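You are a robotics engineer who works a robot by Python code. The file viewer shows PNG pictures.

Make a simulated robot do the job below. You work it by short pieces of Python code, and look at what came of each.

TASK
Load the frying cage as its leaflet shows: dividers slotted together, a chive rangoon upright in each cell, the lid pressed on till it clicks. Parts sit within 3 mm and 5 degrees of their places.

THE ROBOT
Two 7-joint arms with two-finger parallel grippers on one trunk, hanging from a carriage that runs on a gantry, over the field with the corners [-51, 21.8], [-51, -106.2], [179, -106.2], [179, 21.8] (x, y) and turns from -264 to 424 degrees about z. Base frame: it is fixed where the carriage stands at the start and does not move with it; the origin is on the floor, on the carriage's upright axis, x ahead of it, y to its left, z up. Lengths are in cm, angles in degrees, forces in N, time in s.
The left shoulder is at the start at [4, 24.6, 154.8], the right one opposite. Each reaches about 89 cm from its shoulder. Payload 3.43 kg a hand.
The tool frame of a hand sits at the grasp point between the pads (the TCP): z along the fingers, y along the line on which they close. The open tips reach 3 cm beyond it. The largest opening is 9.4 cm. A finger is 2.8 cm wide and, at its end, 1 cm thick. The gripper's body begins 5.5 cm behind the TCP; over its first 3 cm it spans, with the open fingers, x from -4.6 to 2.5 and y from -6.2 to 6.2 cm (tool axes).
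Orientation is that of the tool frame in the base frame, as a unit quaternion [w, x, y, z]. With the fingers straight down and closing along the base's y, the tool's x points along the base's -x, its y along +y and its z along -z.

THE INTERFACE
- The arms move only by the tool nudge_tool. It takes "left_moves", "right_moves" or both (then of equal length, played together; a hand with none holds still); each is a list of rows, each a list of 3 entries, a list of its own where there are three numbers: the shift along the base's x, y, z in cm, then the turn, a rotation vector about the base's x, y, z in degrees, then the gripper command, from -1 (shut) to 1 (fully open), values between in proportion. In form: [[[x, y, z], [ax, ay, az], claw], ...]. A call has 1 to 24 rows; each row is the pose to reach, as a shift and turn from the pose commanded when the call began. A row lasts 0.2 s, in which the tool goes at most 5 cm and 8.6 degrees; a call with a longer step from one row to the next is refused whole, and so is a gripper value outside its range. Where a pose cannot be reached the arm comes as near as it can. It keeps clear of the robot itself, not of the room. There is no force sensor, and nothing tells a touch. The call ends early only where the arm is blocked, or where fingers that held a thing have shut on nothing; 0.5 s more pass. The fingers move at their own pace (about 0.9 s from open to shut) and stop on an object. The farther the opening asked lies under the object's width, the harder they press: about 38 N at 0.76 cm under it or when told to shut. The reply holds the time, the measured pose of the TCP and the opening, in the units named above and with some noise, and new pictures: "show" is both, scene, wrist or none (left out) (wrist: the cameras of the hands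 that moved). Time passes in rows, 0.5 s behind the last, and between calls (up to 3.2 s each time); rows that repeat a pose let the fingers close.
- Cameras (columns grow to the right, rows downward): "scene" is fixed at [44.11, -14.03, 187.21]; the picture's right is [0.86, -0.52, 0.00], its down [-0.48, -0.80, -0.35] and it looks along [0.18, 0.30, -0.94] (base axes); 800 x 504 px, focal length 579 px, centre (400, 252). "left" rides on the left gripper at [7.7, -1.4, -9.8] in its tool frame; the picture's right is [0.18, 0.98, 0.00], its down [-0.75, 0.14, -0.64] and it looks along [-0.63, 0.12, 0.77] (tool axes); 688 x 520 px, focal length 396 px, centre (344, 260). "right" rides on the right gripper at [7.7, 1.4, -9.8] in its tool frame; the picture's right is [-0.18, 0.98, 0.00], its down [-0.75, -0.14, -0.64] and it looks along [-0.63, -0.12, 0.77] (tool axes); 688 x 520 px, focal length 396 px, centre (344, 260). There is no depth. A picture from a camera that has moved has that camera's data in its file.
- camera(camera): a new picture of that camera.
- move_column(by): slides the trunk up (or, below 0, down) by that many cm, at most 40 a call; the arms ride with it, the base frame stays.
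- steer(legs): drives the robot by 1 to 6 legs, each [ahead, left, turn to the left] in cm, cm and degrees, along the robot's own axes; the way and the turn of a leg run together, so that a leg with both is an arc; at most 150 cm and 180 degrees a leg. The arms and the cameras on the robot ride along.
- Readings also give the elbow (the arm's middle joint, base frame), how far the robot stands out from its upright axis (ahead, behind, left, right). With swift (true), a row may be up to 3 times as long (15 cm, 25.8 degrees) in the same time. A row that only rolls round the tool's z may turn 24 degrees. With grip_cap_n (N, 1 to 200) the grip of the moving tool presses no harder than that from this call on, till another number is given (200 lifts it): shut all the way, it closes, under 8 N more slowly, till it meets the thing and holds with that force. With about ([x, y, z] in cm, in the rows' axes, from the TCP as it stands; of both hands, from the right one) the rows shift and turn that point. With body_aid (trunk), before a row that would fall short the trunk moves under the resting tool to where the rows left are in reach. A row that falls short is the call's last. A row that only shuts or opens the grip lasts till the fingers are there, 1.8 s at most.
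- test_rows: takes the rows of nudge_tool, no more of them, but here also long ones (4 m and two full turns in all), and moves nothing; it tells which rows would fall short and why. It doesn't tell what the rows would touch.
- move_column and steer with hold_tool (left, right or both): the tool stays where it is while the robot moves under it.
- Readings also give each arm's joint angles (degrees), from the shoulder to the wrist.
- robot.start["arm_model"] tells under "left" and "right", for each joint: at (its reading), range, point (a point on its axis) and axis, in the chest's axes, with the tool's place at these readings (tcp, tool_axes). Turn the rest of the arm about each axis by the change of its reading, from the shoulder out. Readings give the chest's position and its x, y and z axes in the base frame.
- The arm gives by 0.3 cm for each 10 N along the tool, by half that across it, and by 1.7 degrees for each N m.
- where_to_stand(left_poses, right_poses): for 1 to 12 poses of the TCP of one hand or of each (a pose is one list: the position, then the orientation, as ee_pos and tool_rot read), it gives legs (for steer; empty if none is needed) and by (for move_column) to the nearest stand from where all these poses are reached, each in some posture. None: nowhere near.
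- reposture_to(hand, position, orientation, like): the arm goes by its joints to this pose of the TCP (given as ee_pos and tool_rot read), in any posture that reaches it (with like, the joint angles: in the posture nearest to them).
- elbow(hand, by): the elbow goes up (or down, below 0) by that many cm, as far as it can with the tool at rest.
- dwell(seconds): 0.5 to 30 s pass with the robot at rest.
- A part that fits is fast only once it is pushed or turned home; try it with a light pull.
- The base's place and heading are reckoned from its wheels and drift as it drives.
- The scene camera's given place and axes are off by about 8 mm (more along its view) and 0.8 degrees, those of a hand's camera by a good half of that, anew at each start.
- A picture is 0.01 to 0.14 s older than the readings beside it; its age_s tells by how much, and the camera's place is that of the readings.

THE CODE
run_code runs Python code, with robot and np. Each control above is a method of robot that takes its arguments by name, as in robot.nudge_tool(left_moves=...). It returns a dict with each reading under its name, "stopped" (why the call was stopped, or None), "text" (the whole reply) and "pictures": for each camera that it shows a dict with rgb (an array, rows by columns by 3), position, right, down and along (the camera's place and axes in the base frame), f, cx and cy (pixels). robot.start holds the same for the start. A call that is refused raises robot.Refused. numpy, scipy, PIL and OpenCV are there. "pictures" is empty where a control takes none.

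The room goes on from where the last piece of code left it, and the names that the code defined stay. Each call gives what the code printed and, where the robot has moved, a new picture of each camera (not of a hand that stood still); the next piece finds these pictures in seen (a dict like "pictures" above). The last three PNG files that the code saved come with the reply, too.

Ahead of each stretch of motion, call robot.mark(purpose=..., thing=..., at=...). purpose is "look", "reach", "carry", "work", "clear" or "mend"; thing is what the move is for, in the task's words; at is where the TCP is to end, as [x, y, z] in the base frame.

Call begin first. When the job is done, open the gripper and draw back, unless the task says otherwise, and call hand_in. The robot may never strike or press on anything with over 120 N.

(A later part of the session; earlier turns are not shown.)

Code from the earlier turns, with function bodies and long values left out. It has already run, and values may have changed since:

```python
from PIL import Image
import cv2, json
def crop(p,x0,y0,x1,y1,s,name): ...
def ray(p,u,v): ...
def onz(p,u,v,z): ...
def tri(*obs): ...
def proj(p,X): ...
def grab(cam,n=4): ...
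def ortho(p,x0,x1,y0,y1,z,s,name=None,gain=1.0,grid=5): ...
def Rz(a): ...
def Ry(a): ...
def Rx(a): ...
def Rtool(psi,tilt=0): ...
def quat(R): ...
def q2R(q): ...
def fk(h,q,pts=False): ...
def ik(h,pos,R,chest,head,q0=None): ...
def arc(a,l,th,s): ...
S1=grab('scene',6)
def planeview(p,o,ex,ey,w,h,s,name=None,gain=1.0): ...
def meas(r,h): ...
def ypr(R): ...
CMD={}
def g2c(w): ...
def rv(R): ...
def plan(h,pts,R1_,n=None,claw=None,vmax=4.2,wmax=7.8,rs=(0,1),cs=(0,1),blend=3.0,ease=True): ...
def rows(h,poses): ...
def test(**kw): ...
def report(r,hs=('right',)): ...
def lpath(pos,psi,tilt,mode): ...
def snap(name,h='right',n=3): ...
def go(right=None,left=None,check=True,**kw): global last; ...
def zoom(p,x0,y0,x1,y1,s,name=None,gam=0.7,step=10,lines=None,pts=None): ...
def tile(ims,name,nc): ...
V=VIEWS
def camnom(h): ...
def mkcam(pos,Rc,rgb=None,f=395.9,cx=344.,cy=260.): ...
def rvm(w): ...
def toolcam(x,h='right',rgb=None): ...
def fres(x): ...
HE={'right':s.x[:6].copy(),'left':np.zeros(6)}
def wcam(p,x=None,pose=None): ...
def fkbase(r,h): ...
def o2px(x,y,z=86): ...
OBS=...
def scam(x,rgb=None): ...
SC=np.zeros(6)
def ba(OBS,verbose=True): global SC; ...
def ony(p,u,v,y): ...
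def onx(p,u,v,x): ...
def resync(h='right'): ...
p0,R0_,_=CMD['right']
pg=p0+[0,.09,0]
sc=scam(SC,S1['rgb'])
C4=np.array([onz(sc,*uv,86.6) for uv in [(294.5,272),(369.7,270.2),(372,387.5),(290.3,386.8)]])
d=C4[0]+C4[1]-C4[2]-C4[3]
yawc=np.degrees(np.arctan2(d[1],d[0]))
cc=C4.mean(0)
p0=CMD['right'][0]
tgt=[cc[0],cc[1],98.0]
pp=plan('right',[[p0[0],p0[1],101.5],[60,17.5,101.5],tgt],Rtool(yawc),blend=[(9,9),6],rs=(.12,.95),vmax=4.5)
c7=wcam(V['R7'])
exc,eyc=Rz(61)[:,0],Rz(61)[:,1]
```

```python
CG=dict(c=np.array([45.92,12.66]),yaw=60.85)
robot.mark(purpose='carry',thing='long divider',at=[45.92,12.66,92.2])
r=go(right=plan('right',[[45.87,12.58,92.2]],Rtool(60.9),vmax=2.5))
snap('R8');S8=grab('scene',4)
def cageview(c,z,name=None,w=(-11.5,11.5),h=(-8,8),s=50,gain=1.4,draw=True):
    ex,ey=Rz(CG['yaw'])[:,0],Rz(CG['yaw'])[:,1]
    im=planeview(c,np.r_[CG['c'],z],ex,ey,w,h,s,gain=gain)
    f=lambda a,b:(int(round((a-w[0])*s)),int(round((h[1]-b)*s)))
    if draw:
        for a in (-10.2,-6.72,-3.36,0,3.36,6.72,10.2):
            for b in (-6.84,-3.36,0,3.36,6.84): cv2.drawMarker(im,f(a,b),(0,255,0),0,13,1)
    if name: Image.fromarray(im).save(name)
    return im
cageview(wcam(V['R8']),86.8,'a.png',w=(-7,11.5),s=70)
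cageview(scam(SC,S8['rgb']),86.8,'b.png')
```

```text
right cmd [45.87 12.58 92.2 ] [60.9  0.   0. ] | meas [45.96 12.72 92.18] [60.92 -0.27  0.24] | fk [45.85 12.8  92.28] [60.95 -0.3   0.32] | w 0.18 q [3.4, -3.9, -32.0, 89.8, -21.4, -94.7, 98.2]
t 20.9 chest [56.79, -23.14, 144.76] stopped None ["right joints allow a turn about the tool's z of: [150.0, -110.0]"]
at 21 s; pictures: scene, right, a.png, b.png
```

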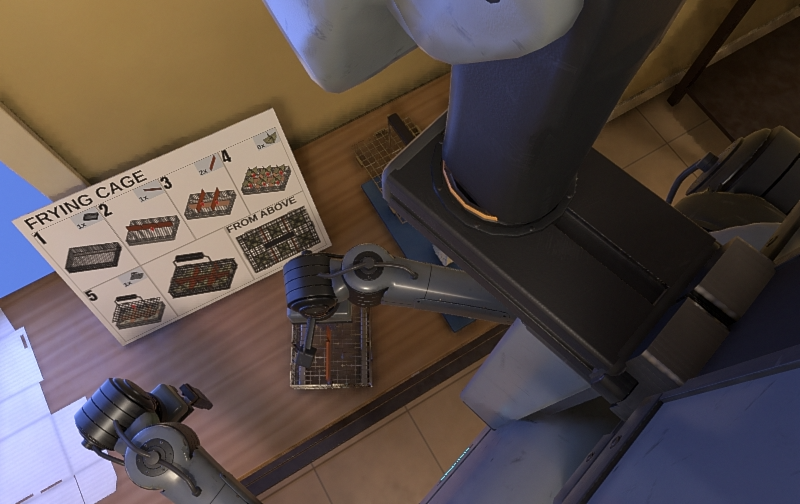

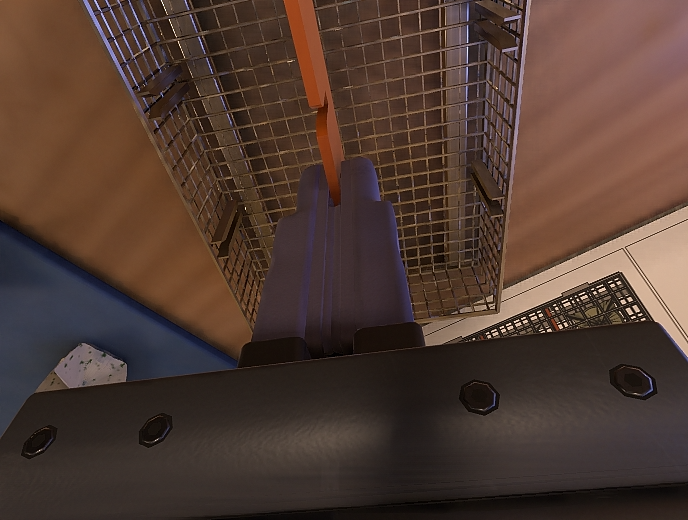

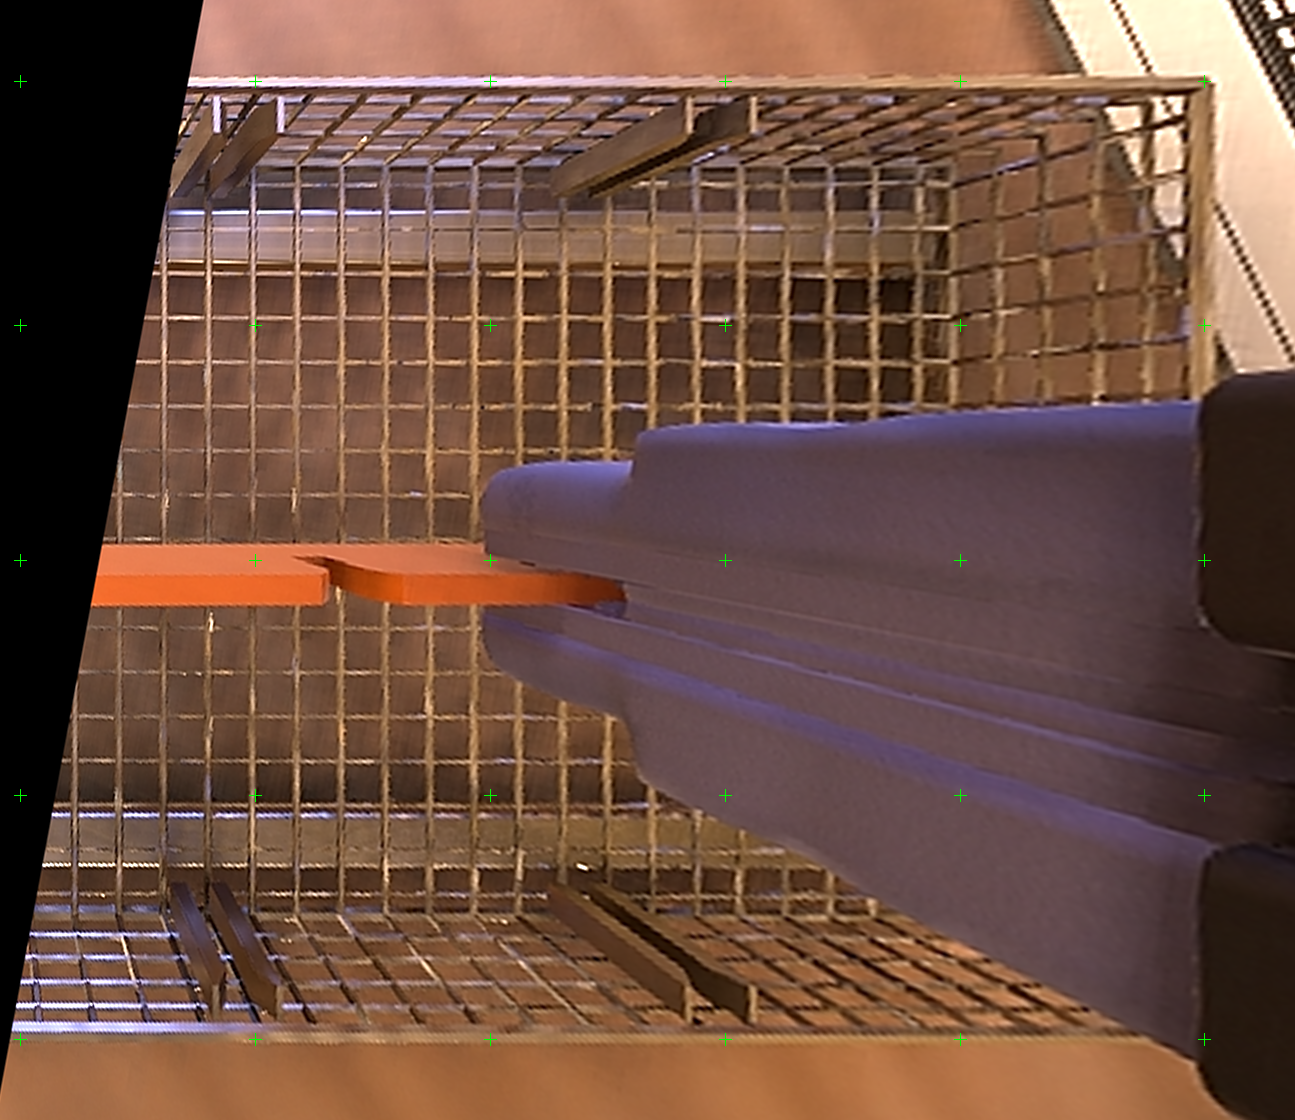

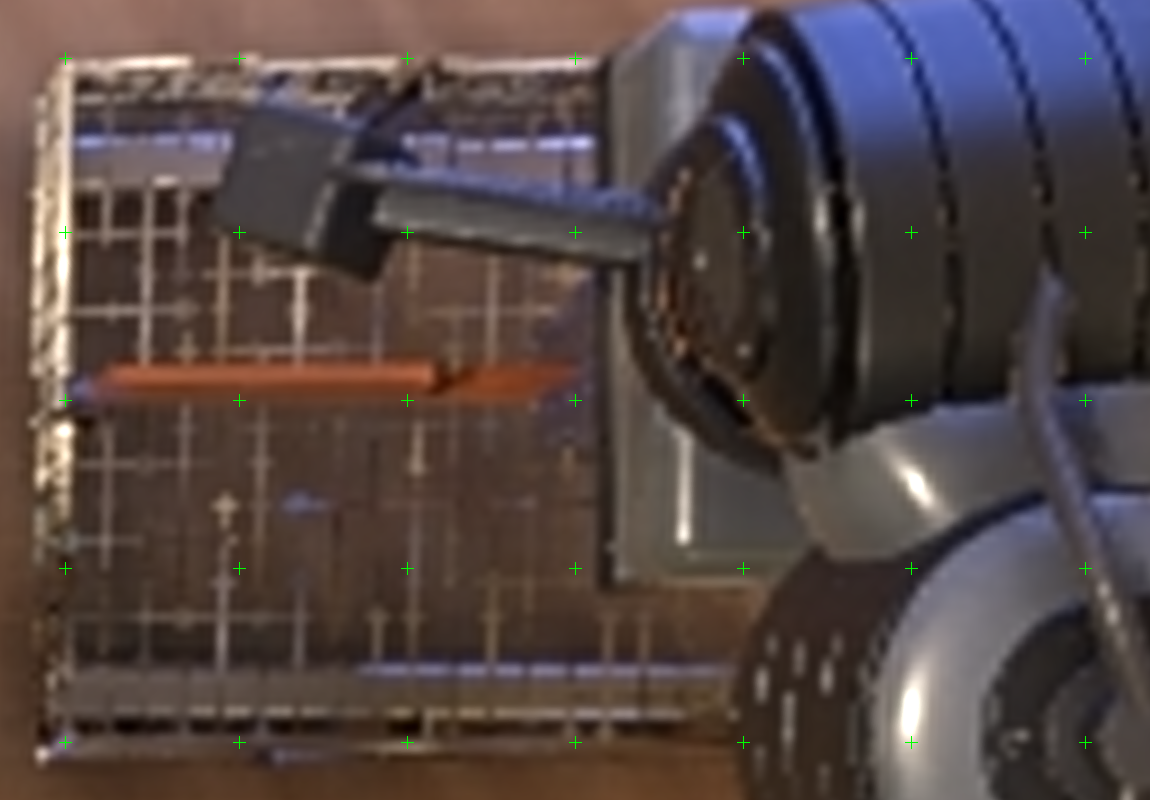

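```python
resync()
CG=dict(c=np.array([45.87,12.60]),yaw=60.78)
robot.mark(purpose='carry',thing='long divider',at=[45.87,12.6,87.6])
r=go(right=plan('right',[[45.87,12.60,91.8],[45.87,12.60,90.4]],Rtool(60.78),n=4,rs=(0,.3),blend=.2))
snap('R9');S9=grab('scene',4)
cageview(wcam(V['R9']),86.8,'a.png',w=(-7,11.5),s=70)
cageview(scam(SC,S9['rgb']),86.8,'b.png')
```

```text
right cmd [45.87 12.6  90.4 ] [60.78  0.    0.  ] | meas [45.89 12.4  90.35] [60.67  0.06 -0.1 ] | fk [45.89 12.55 90.49] [60.58  0.11  0.02] | w 0.18 q [3.7, -3.4, -32.7, 87.0, -20.7, -92.1, 98.6]
t 22.2 chest [56.79, -23.12, 144.75] stopped None ["right joints allow a turn about the tool's z of: [150.0, -330.0]"]
at 22 s; pictures: scene, right, a.png, b.png
```

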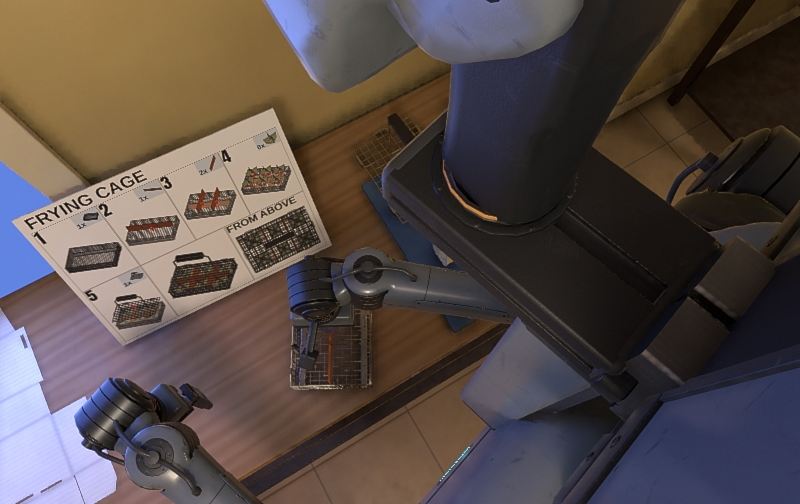

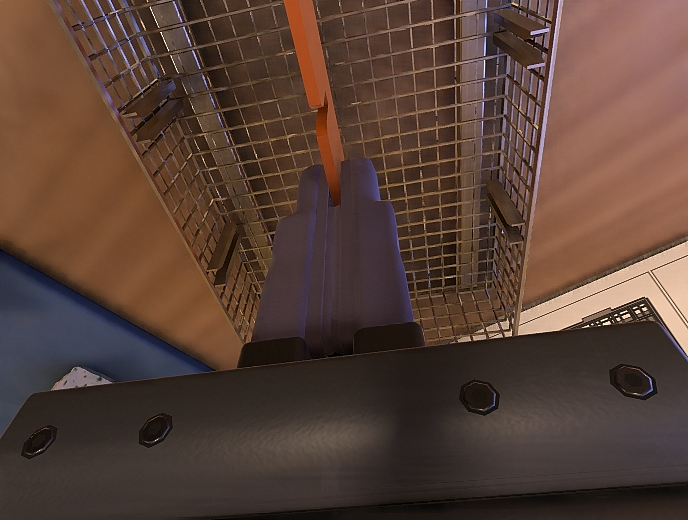

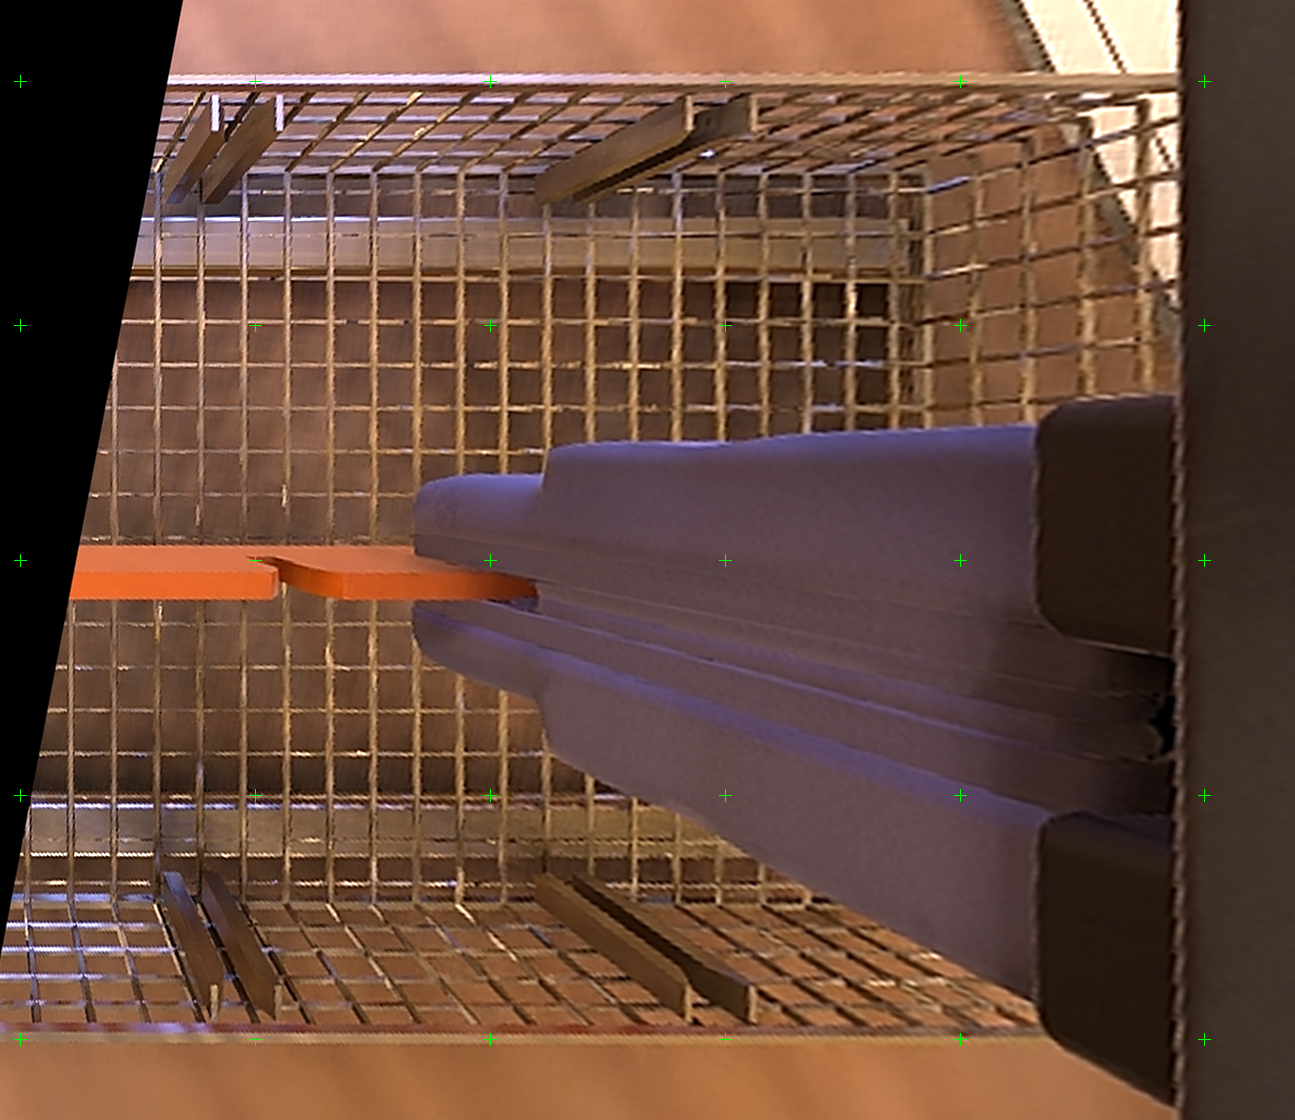

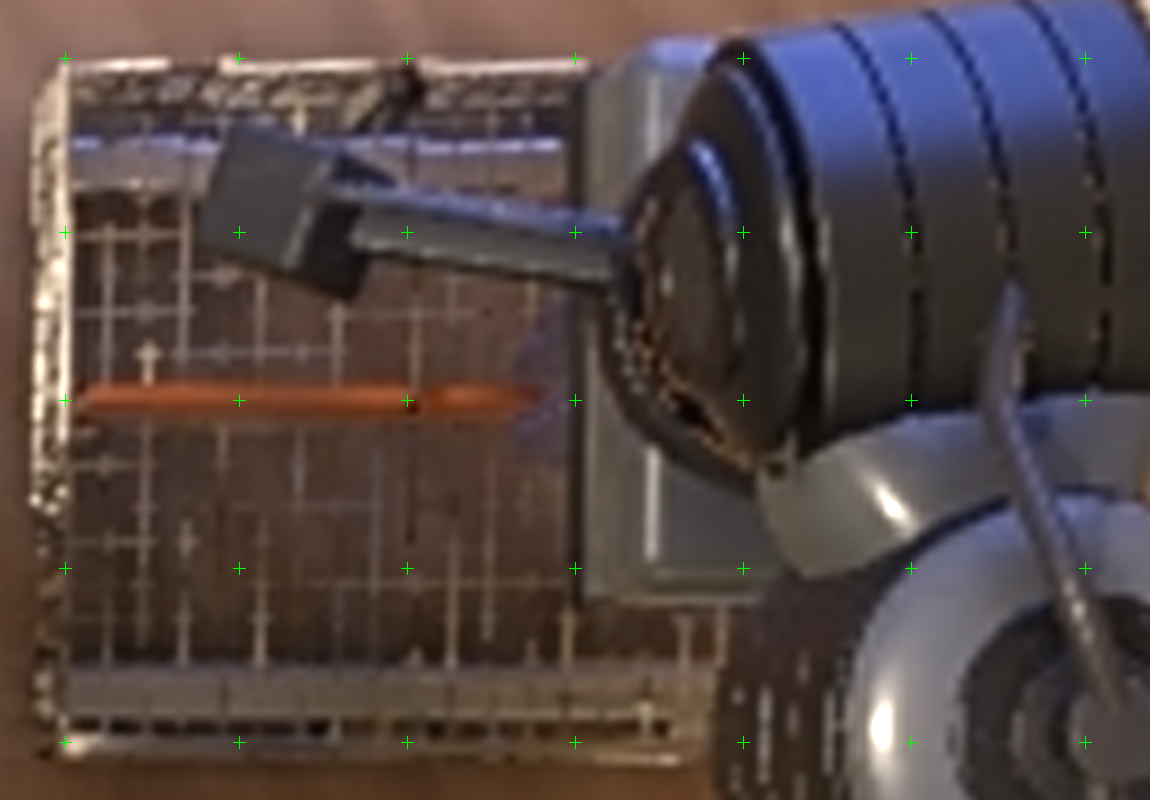

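```python
CG=dict(c=np.array([45.83,12.54]),yaw=60.72)
robot.mark(purpose='work',thing='long divider',at=[45.83,12.54,87.4])
r=go(right=plan('right',[[45.83,12.58,87.3]],Rtool(60.85),n=5))
snap('R10');S10=grab('scene',4)
cageview(wcam(V['R10']),86.8,'a.png',w=(-7,11.5),s=70)
tile([zoom(V[k],280,70,370,210,6) for k in('R9','R10')],'b.png',2)
```

```text
right cmd [45.83 12.58 87.3 ] [60.85  0.    0.  ] | meas [45.86 12.38 87.66] [60.41 -0.1  -0.06] | fk [45.84 12.48 87.81] [60.49 -0.03 -0.04] | w 0.18 q [4.9, -2.4, -34.7, 82.3, -19.2, -87.6, 99.1]
t 23.4 chest [56.8, -23.12, 144.77] stopped None ["right joints allow a turn about the tool's z of: [130.0, -360.0]"]
at 23 s; pictures: scene, right, a.png, b.png
```

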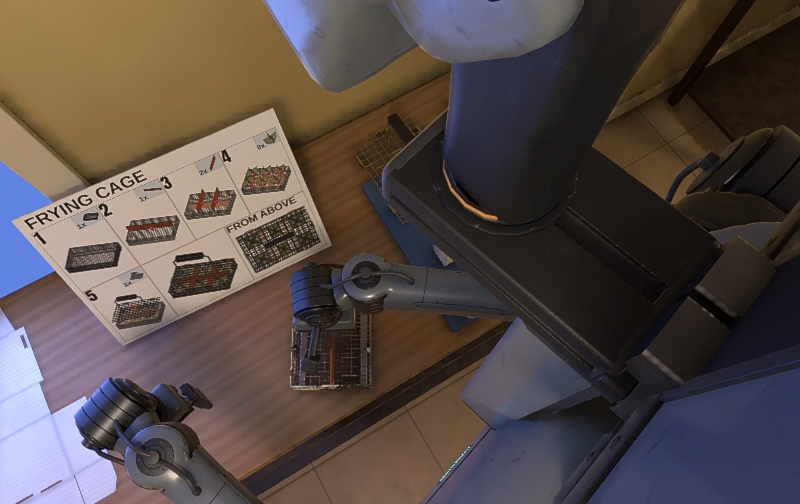

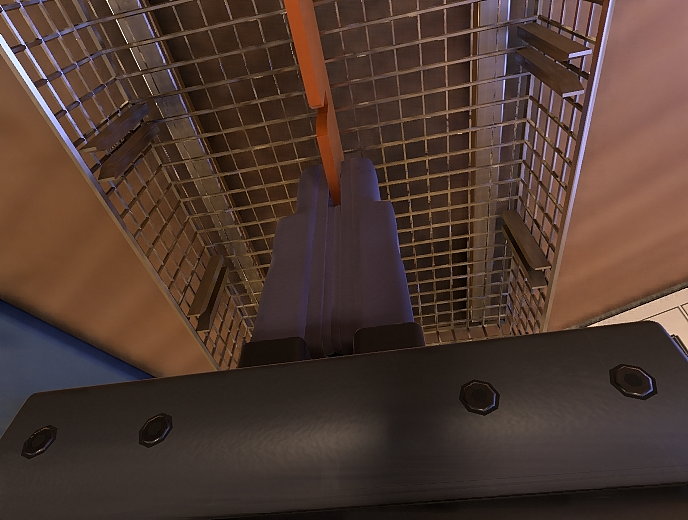

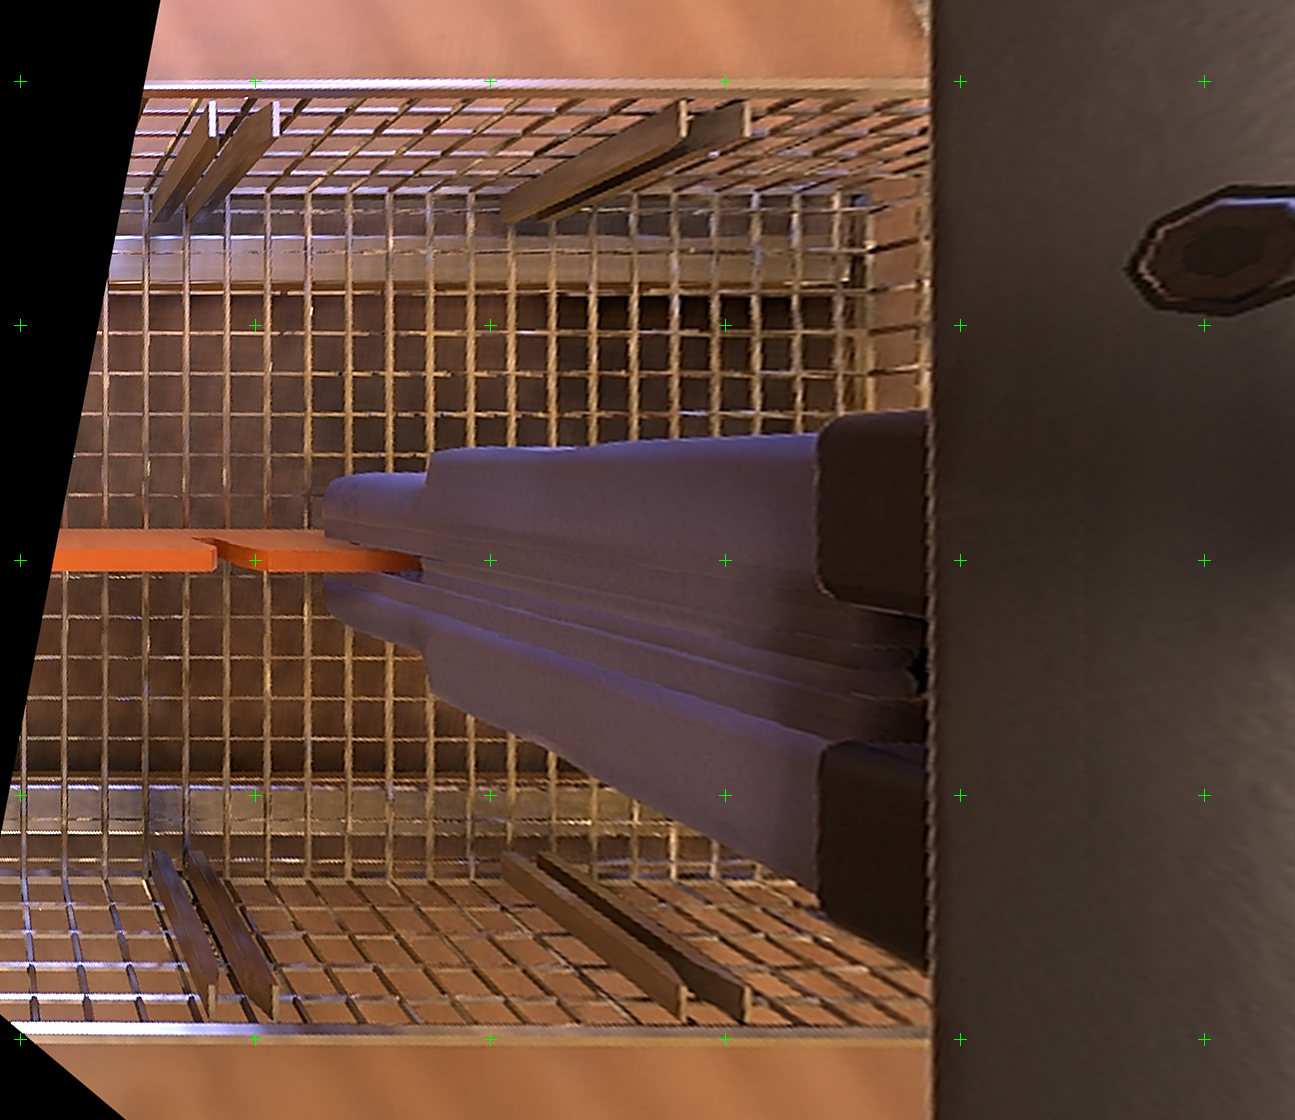

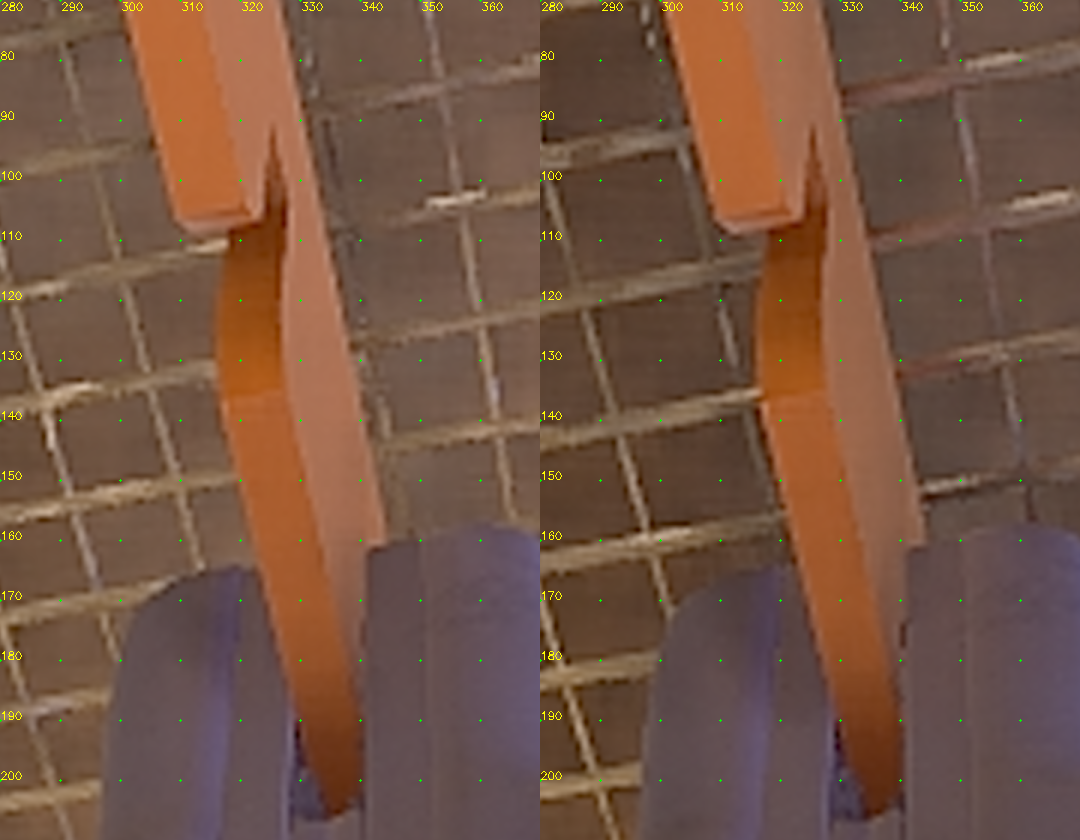

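```python
c5=wcam(V['R5'])
tile([zoom(V['R5'],70,190,140,260,9),zoom(V['R5'],190,165,260,235,9),zoom(V['R5'],120,320,190,390,9)],'a.png',3)
print(onz(c5,76,24.5,86.58),onz(c5,219,291,86.58),onz(c5,153,378,86.58),onz(c5,2,199,86.58))
tile([planeview(c5,[97,22.23,83],[1,0,0],[0,0,1],(-8,8),(-.5,4.5),80,gain=2),planeview(c5,[97,27.23,83],[1,0,0],[0,0,1],(-8,8),(-.5,4.5),80,gain=2),planeview(wcam(V['R4']),[97,22.23,83],[1,0,0],[0,0,1],(-8,8),(-.5,4.5),80,gain=2)],'b.png',1)
def cage(a,b,z): return np.r_[CG['c']+Rz(CG['yaw'])[:2,:2]@[a,b],z]
for a in (-3.36,3.36):
    test(right=[(np.array(p),Rtool(ps),0) for p,ps in [(cage(0,0,96),60.7),([97,22,96],0),([97,22,87.8],0),([97,22,96],0),(cage(a,0,96),-29.3),(cage(a,0,87.6),-29.3)]])
```

```text
[90.35 27.06 86.58] [98.86 27.01 86.58] [103.49  21.99  86.58] [94.04 22.1  86.58]
every row is in reach
every row is in reach
at 23 s; pictures: scene, a.png, b.png
```

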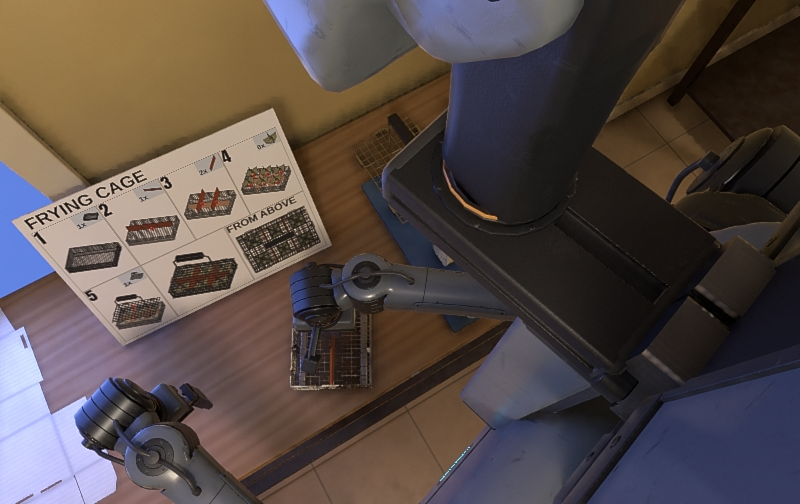

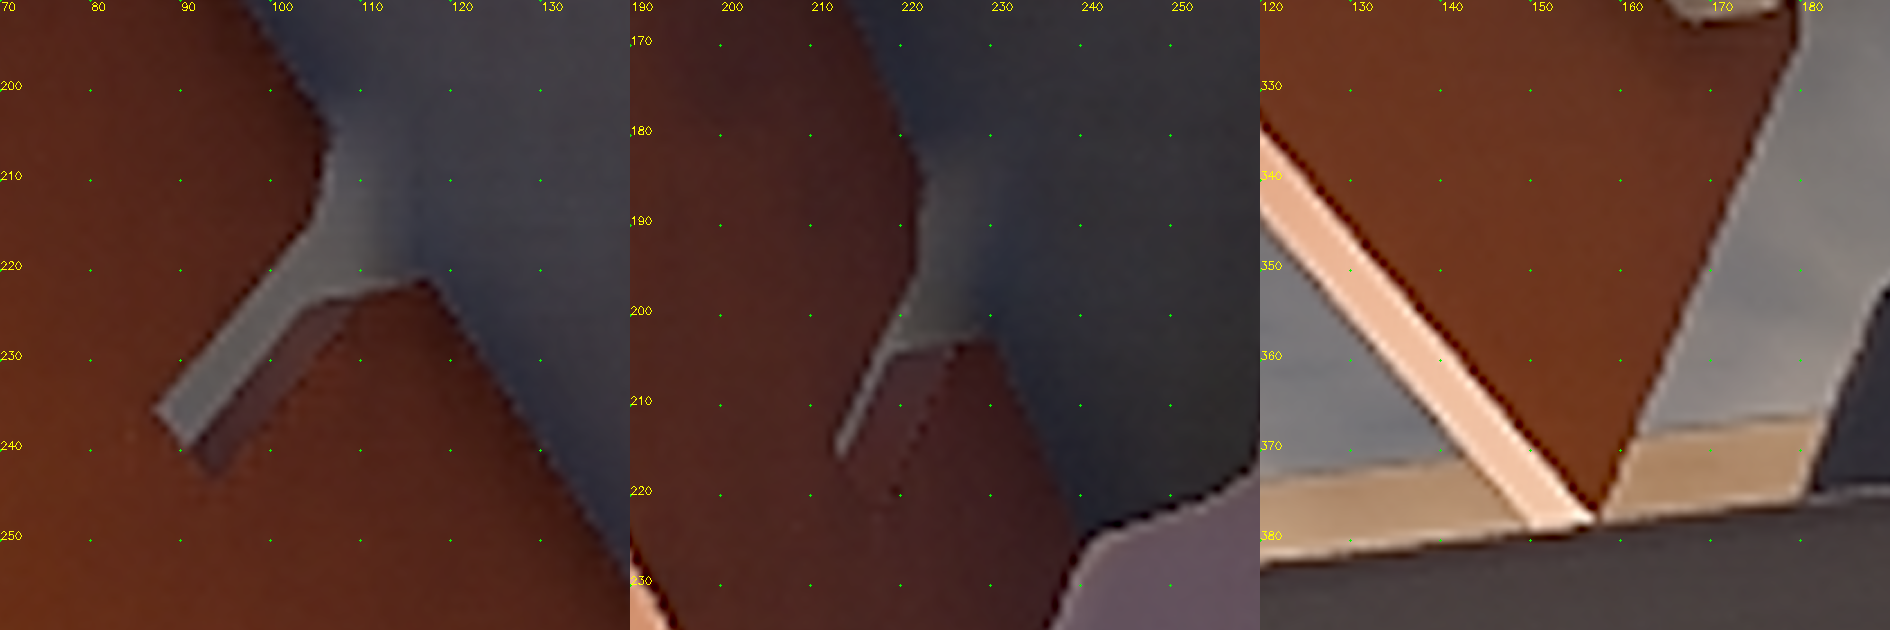

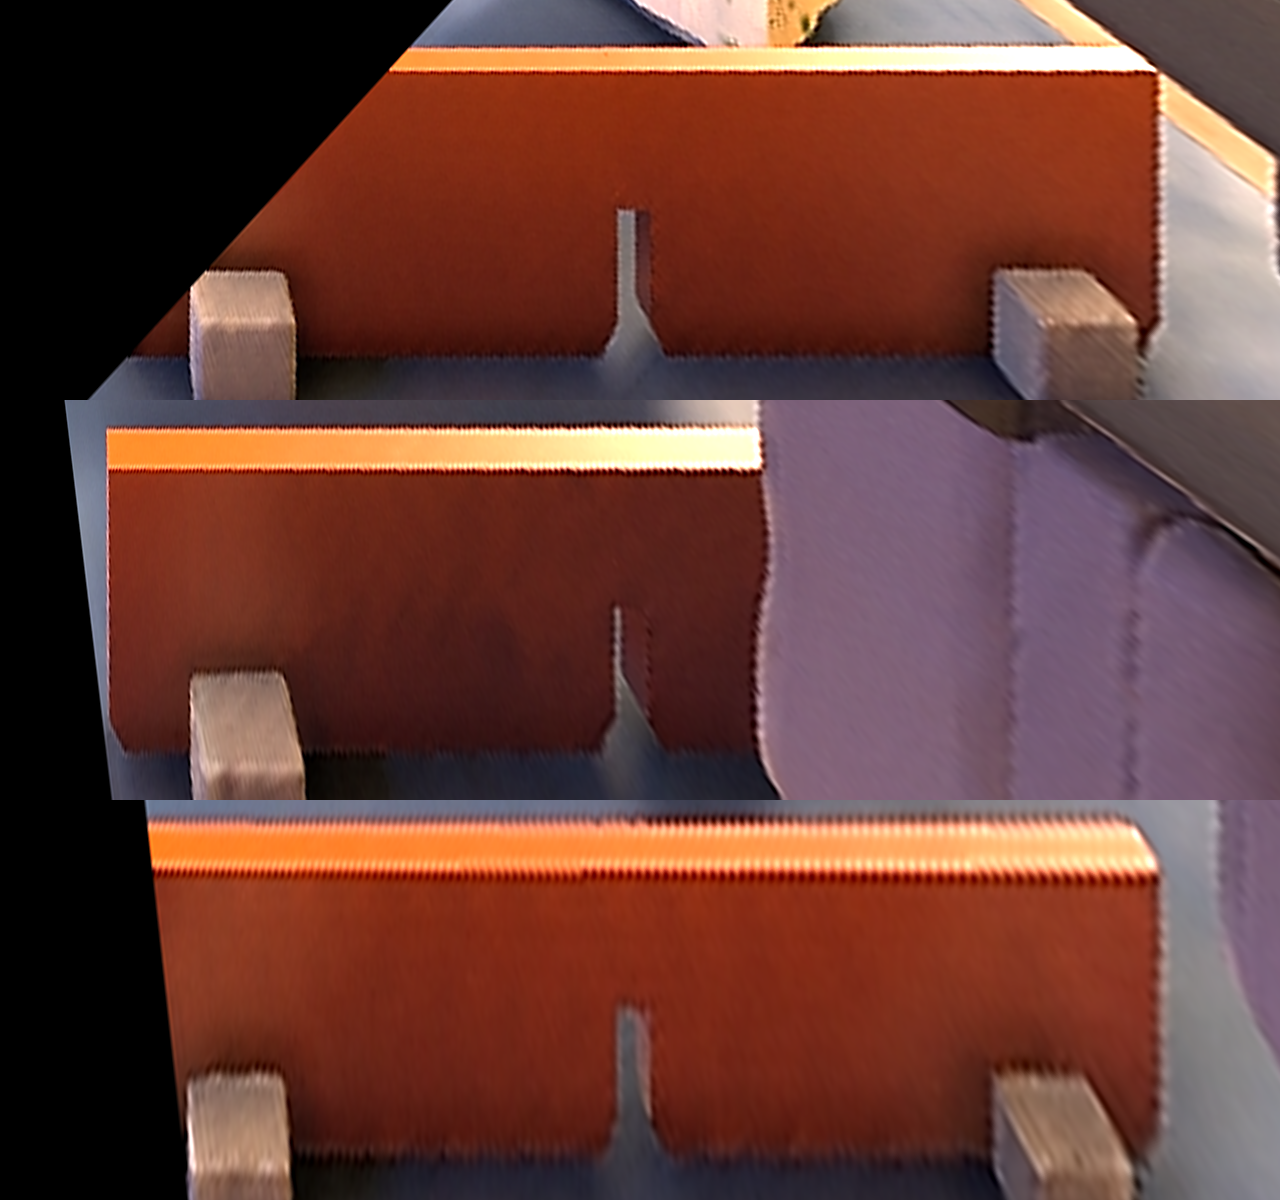

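```python
p0,R0_,_=CMD['right']
robot.mark(purpose='clear',thing='long divider',at=[float(p0[0]),float(p0[1]),87.7])
r=go(right=[(np.r_[p0[:2],87.7],R0_,g2c(2.2))])
snap('R11')
robot.mark(purpose='reach',thing='short divider',at=[94.72,22.06,90.6])
r=go(right=plan('right',[[p0[0],p0[1],96],[94.72,22.06,96],[94.72,22.06,90.6]],Rtool(0),blend=[(5,9),(9,5)],rs=(.1,.9),vmax=4.6))
snap('R12');S12=grab('scene',4)
cageview(wcam(V['R11']),86.6,'a.png',w=(-7,11.5),s=60)
cageview(scam(SC,S12['rgb']),86.6,'b.png')
ortho(wcam(V['R12']),88,106,17,30,86.6,70,'c.png',1.6,grid=1)
```

```text
right cmd [45.83 12.58 87.7 ] [60.85  0.    0.  ] | meas [45.92 12.28 87.81] [60.41 -0.1  -0.06] | fk [45.99 12.36 87.91] [60.59 -0.01 -0.12] | w 2.21 q [4.6, -2.3, -34.6, 82.8, -19.3, -87.9, 99.0]
t 24.1 chest [56.78, -23.14, 144.75] stopped None ["right joints allow a turn about the tool's z of: [130.0, -360.0]"]
right cmd [94.72 22.06 90.6 ] [-0.  0. -0.] | meas [95.03 21.94 90.76] [-0.    0.11 -0.11] | fk [95.09 22.03 90.7 ] [ 0.   0.2 -0.1] | w 2.21 q [-1.1, -1.8, 42.3, 95.1, -8.0, -93.3, 71.3]
t 27.5 chest [56.78, -23.14, 144.8] stopped None ["right joints allow a turn about the tool's z of: [170.0, -300.0]"]
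at 28 s; pictures: scene, right, a.png, b.png, c.png
```

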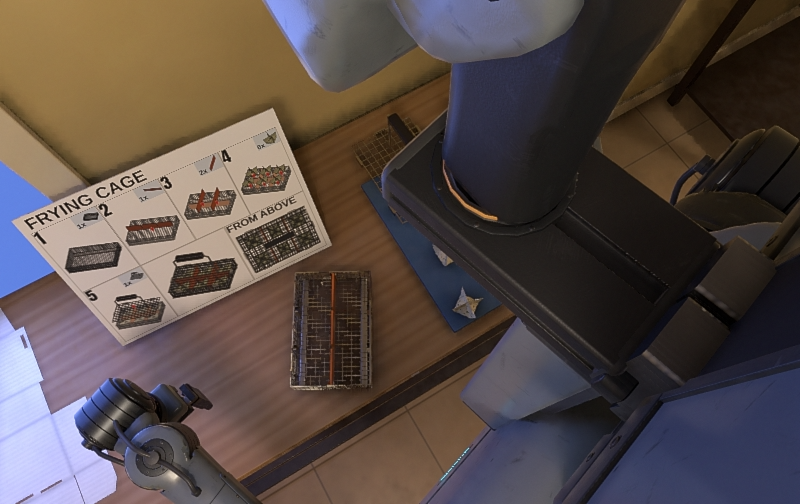

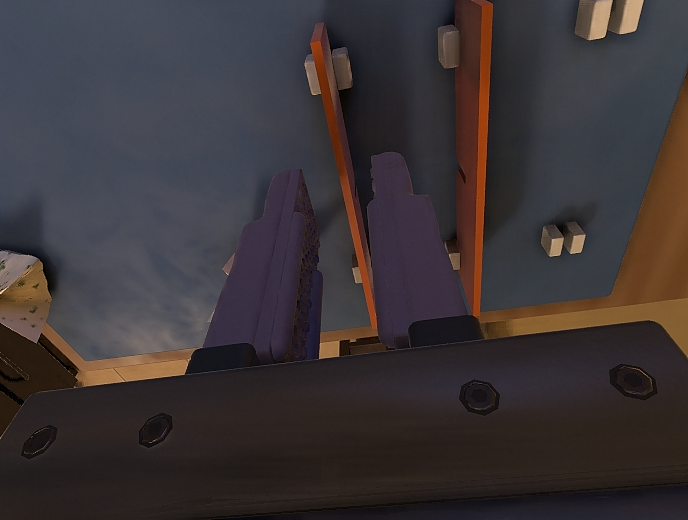

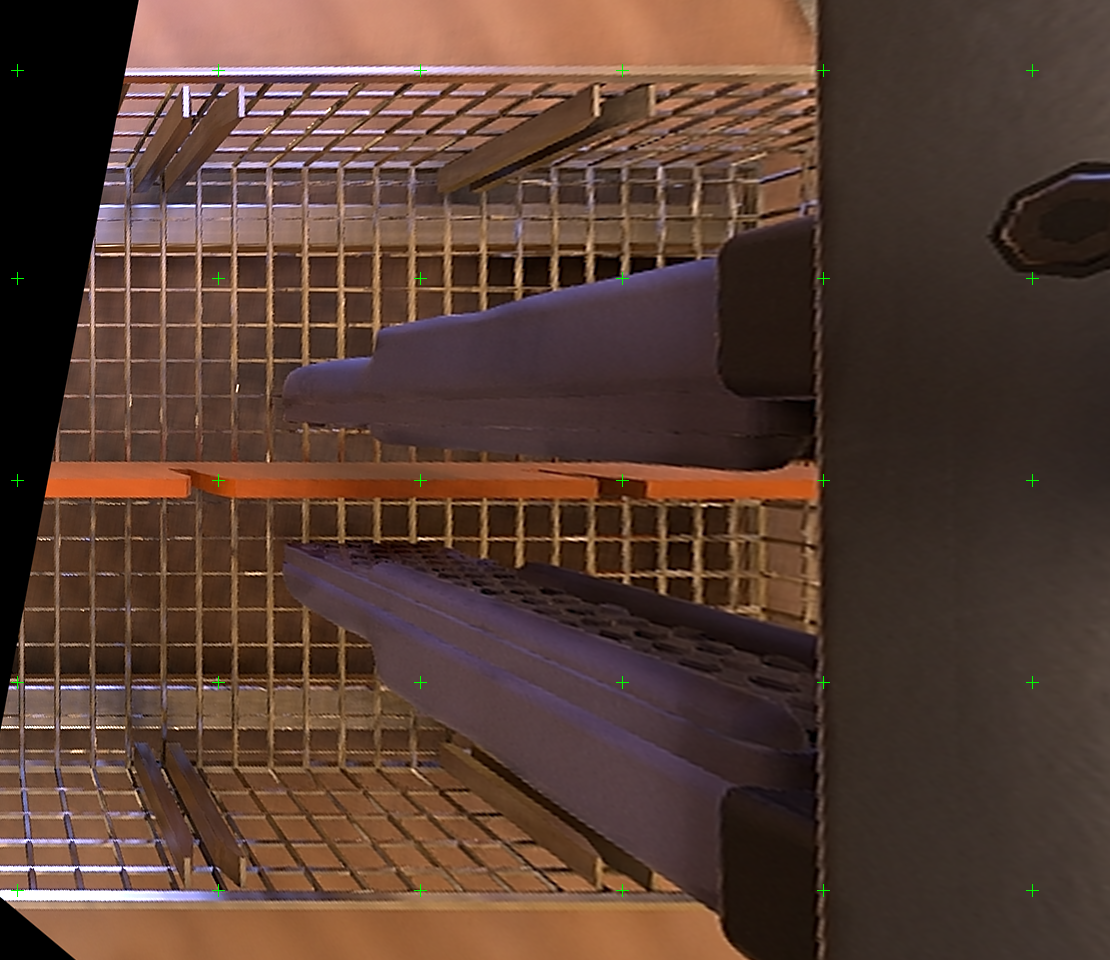

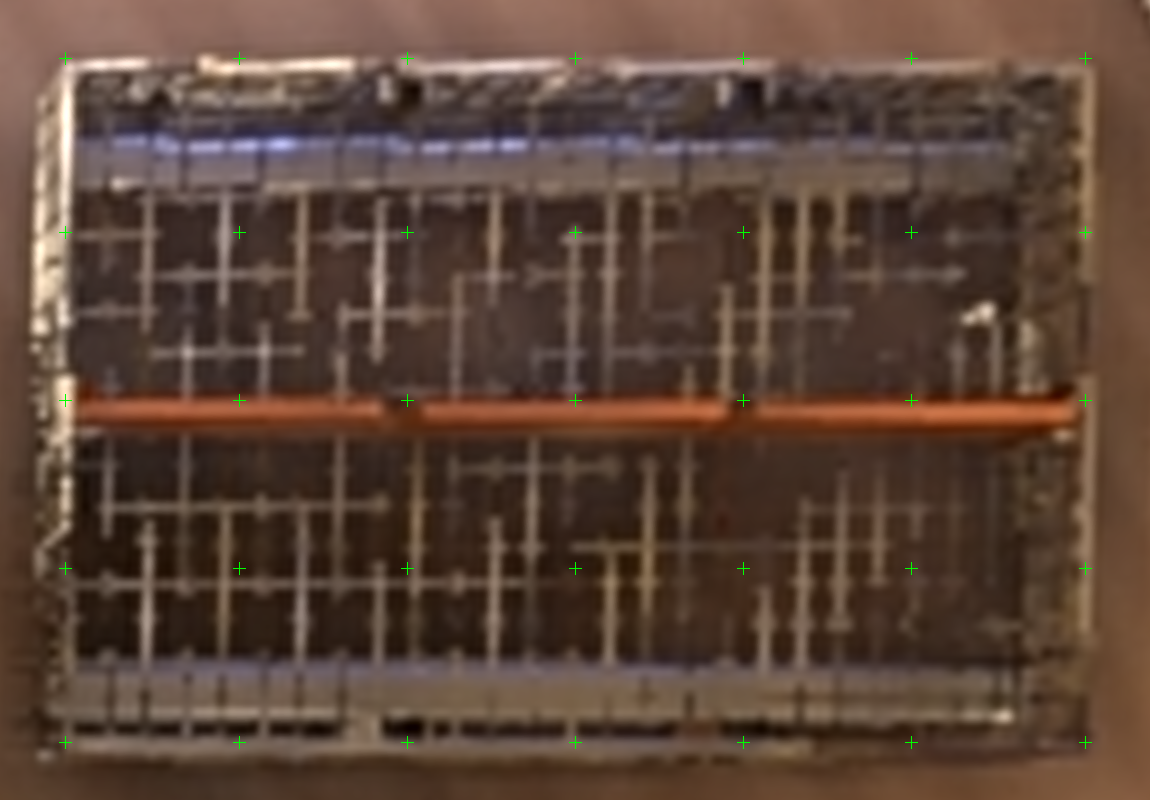

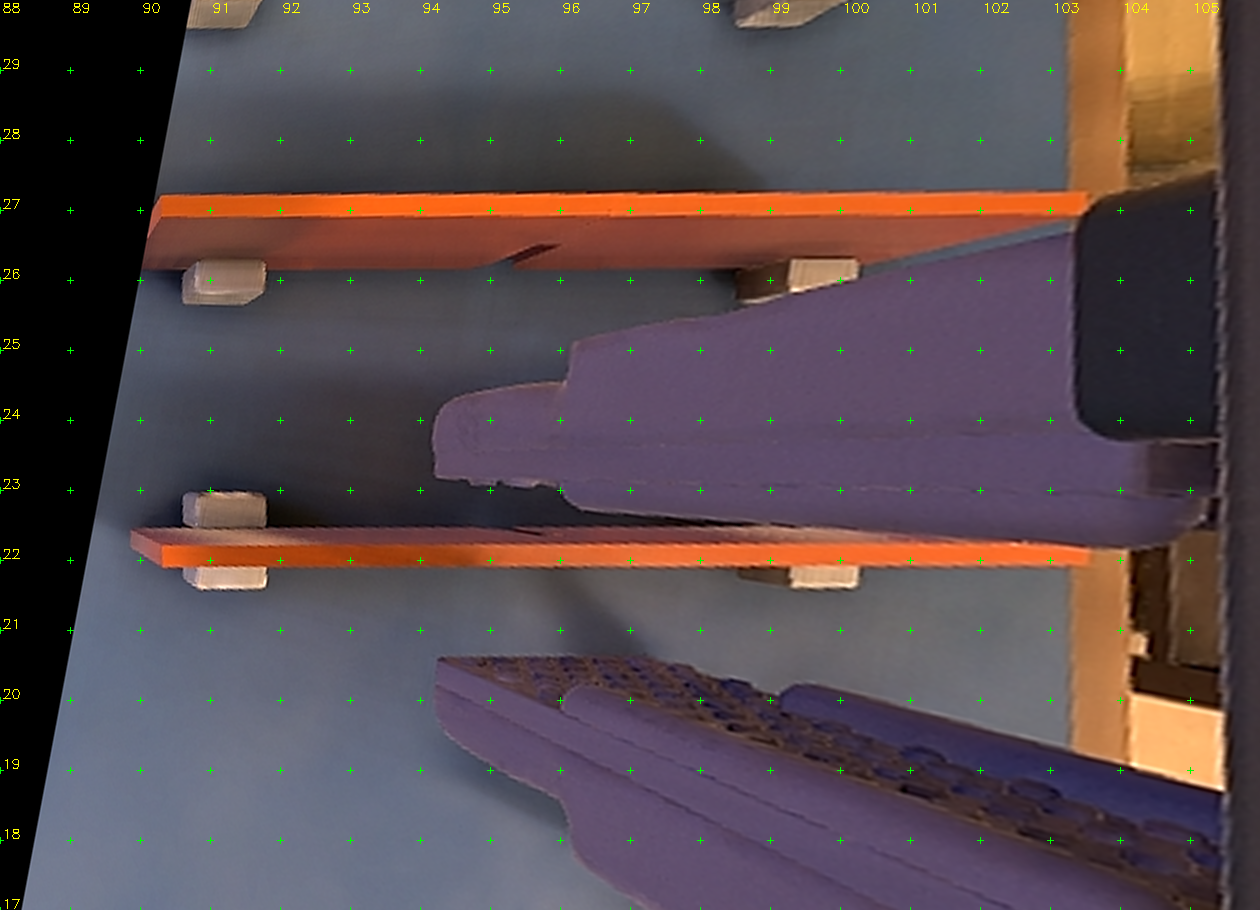

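```python
CG=dict(c=np.array([45.93,12.43]),yaw=60.6)
resync()
robot.mark(purpose='reach',thing='short divider',at=[94.72,22.07,87.8])
pp=plan('right',[[94.75,22.09,87.85]],Rtool(0.05),n=3,claw=g2c(1.6))
r=go(right=pp+[(pp[-1][0],pp[-1][1],-1)])
snap('R13')
def toolview(p,z,name,w=(-9,7),h=(-4,4),s=80,gain=1.6):
    c=toolcam(HE['right'],rgb=p['rgb'])
    im=planeview(c,[0,0,z],[-1,0,0],[0,1,0],(-w[1],-w[0]),h,s,gain=gain)
    for a in range(int(-w[1]),int(-w[0])+1):
        cv2.putText(im,str(a),(int((a+w[1])*s)+2,12),0,.45,(255,255,0),1)
        for b in range(int(h[0]),int(h[1])+1): cv2.drawMarker(im,(int(round((a+w[1])*s)),int(round((h[1]-b)*s))),(0,255,0) if b else (0,255,255),0,7,1)
    if name: Image.fromarray(im).save(name)
    return im
toolview(V['R13'],V['R13']['fk'][0][2]-86.6,'a.png');
```

```text
right cmd [94.75 22.09 87.85] [0.05 0.   0.  ] | meas [94.52 21.87 87.88] [-0.    0.11 -0.11] | fk [94.47 22.   87.86] [ 0.02  0.14 -0.04] | w 0.2 q [-1.7, -1.4, 40.7, 90.8, -7.1, -88.7, 72.0]
t 29.2 chest [56.78, -23.13, 144.8] stopped None ["right joints allow a turn about the tool's z of: [250.0, -360.0]"]
at 29 s; pictures: scene, right, a.png
```

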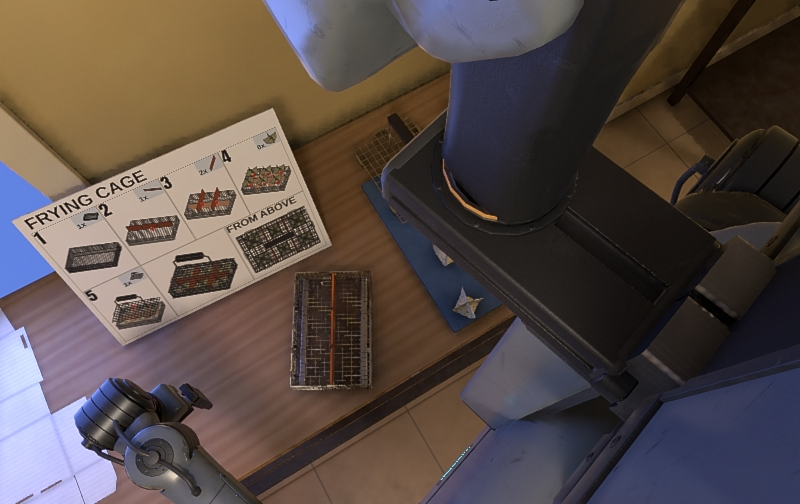

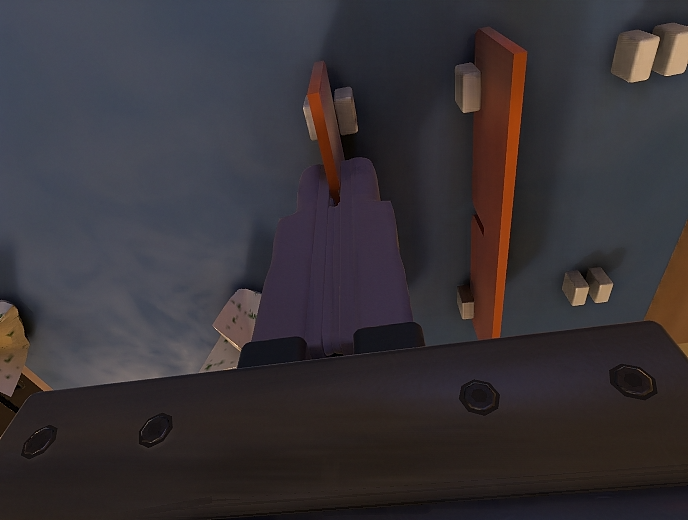

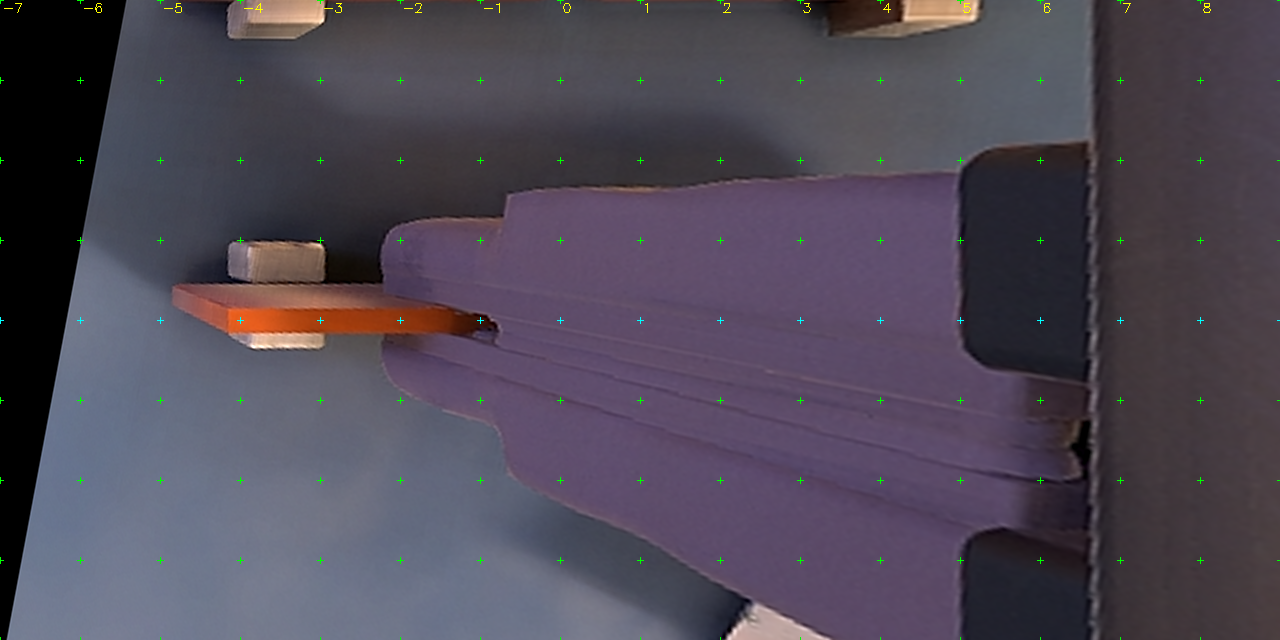

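```python
resync();p0=CMD['right'][0]
tg=cage(3.36,2.44,92.4);ps=CG['yaw']-90
robot.mark(purpose='carry',thing='short divider',at=tg.tolist())
r=go(right=plan('right',[[p0[0],p0[1],96],[tg[0],tg[1],96],tg],Rtool(ps),blend=[(5.5,9),(9,3.3)],rs=(.12,.88),vmax=4.6))
snap('R14');S14=grab('scene',4)
cageview(wcam(V['R14']),86.7,'a.png',s=60)
cageview(scam(SC,S14['rgb']),86.6,'b.png')
```

```text
right cmd [45.45 16.56 92.4 ] [-29.4   0.    0. ] | meas [45.43 16.22 92.27] [-29.32  -0.39  -0.13] | fk [45.36 16.25 92.23] [-29.26  -0.35  -0.1 ] | w 0.2 q [8.0, -4.9, -36.4, 84.5, 11.8, -94.3, 159.8]
t 32.7 chest [56.74, -23.09, 144.92] stopped None ["right joints allow a turn about the tool's z of: [50.0, -360.0]"]
at 33 s; pictures: scene, right, a.png, b.png
```

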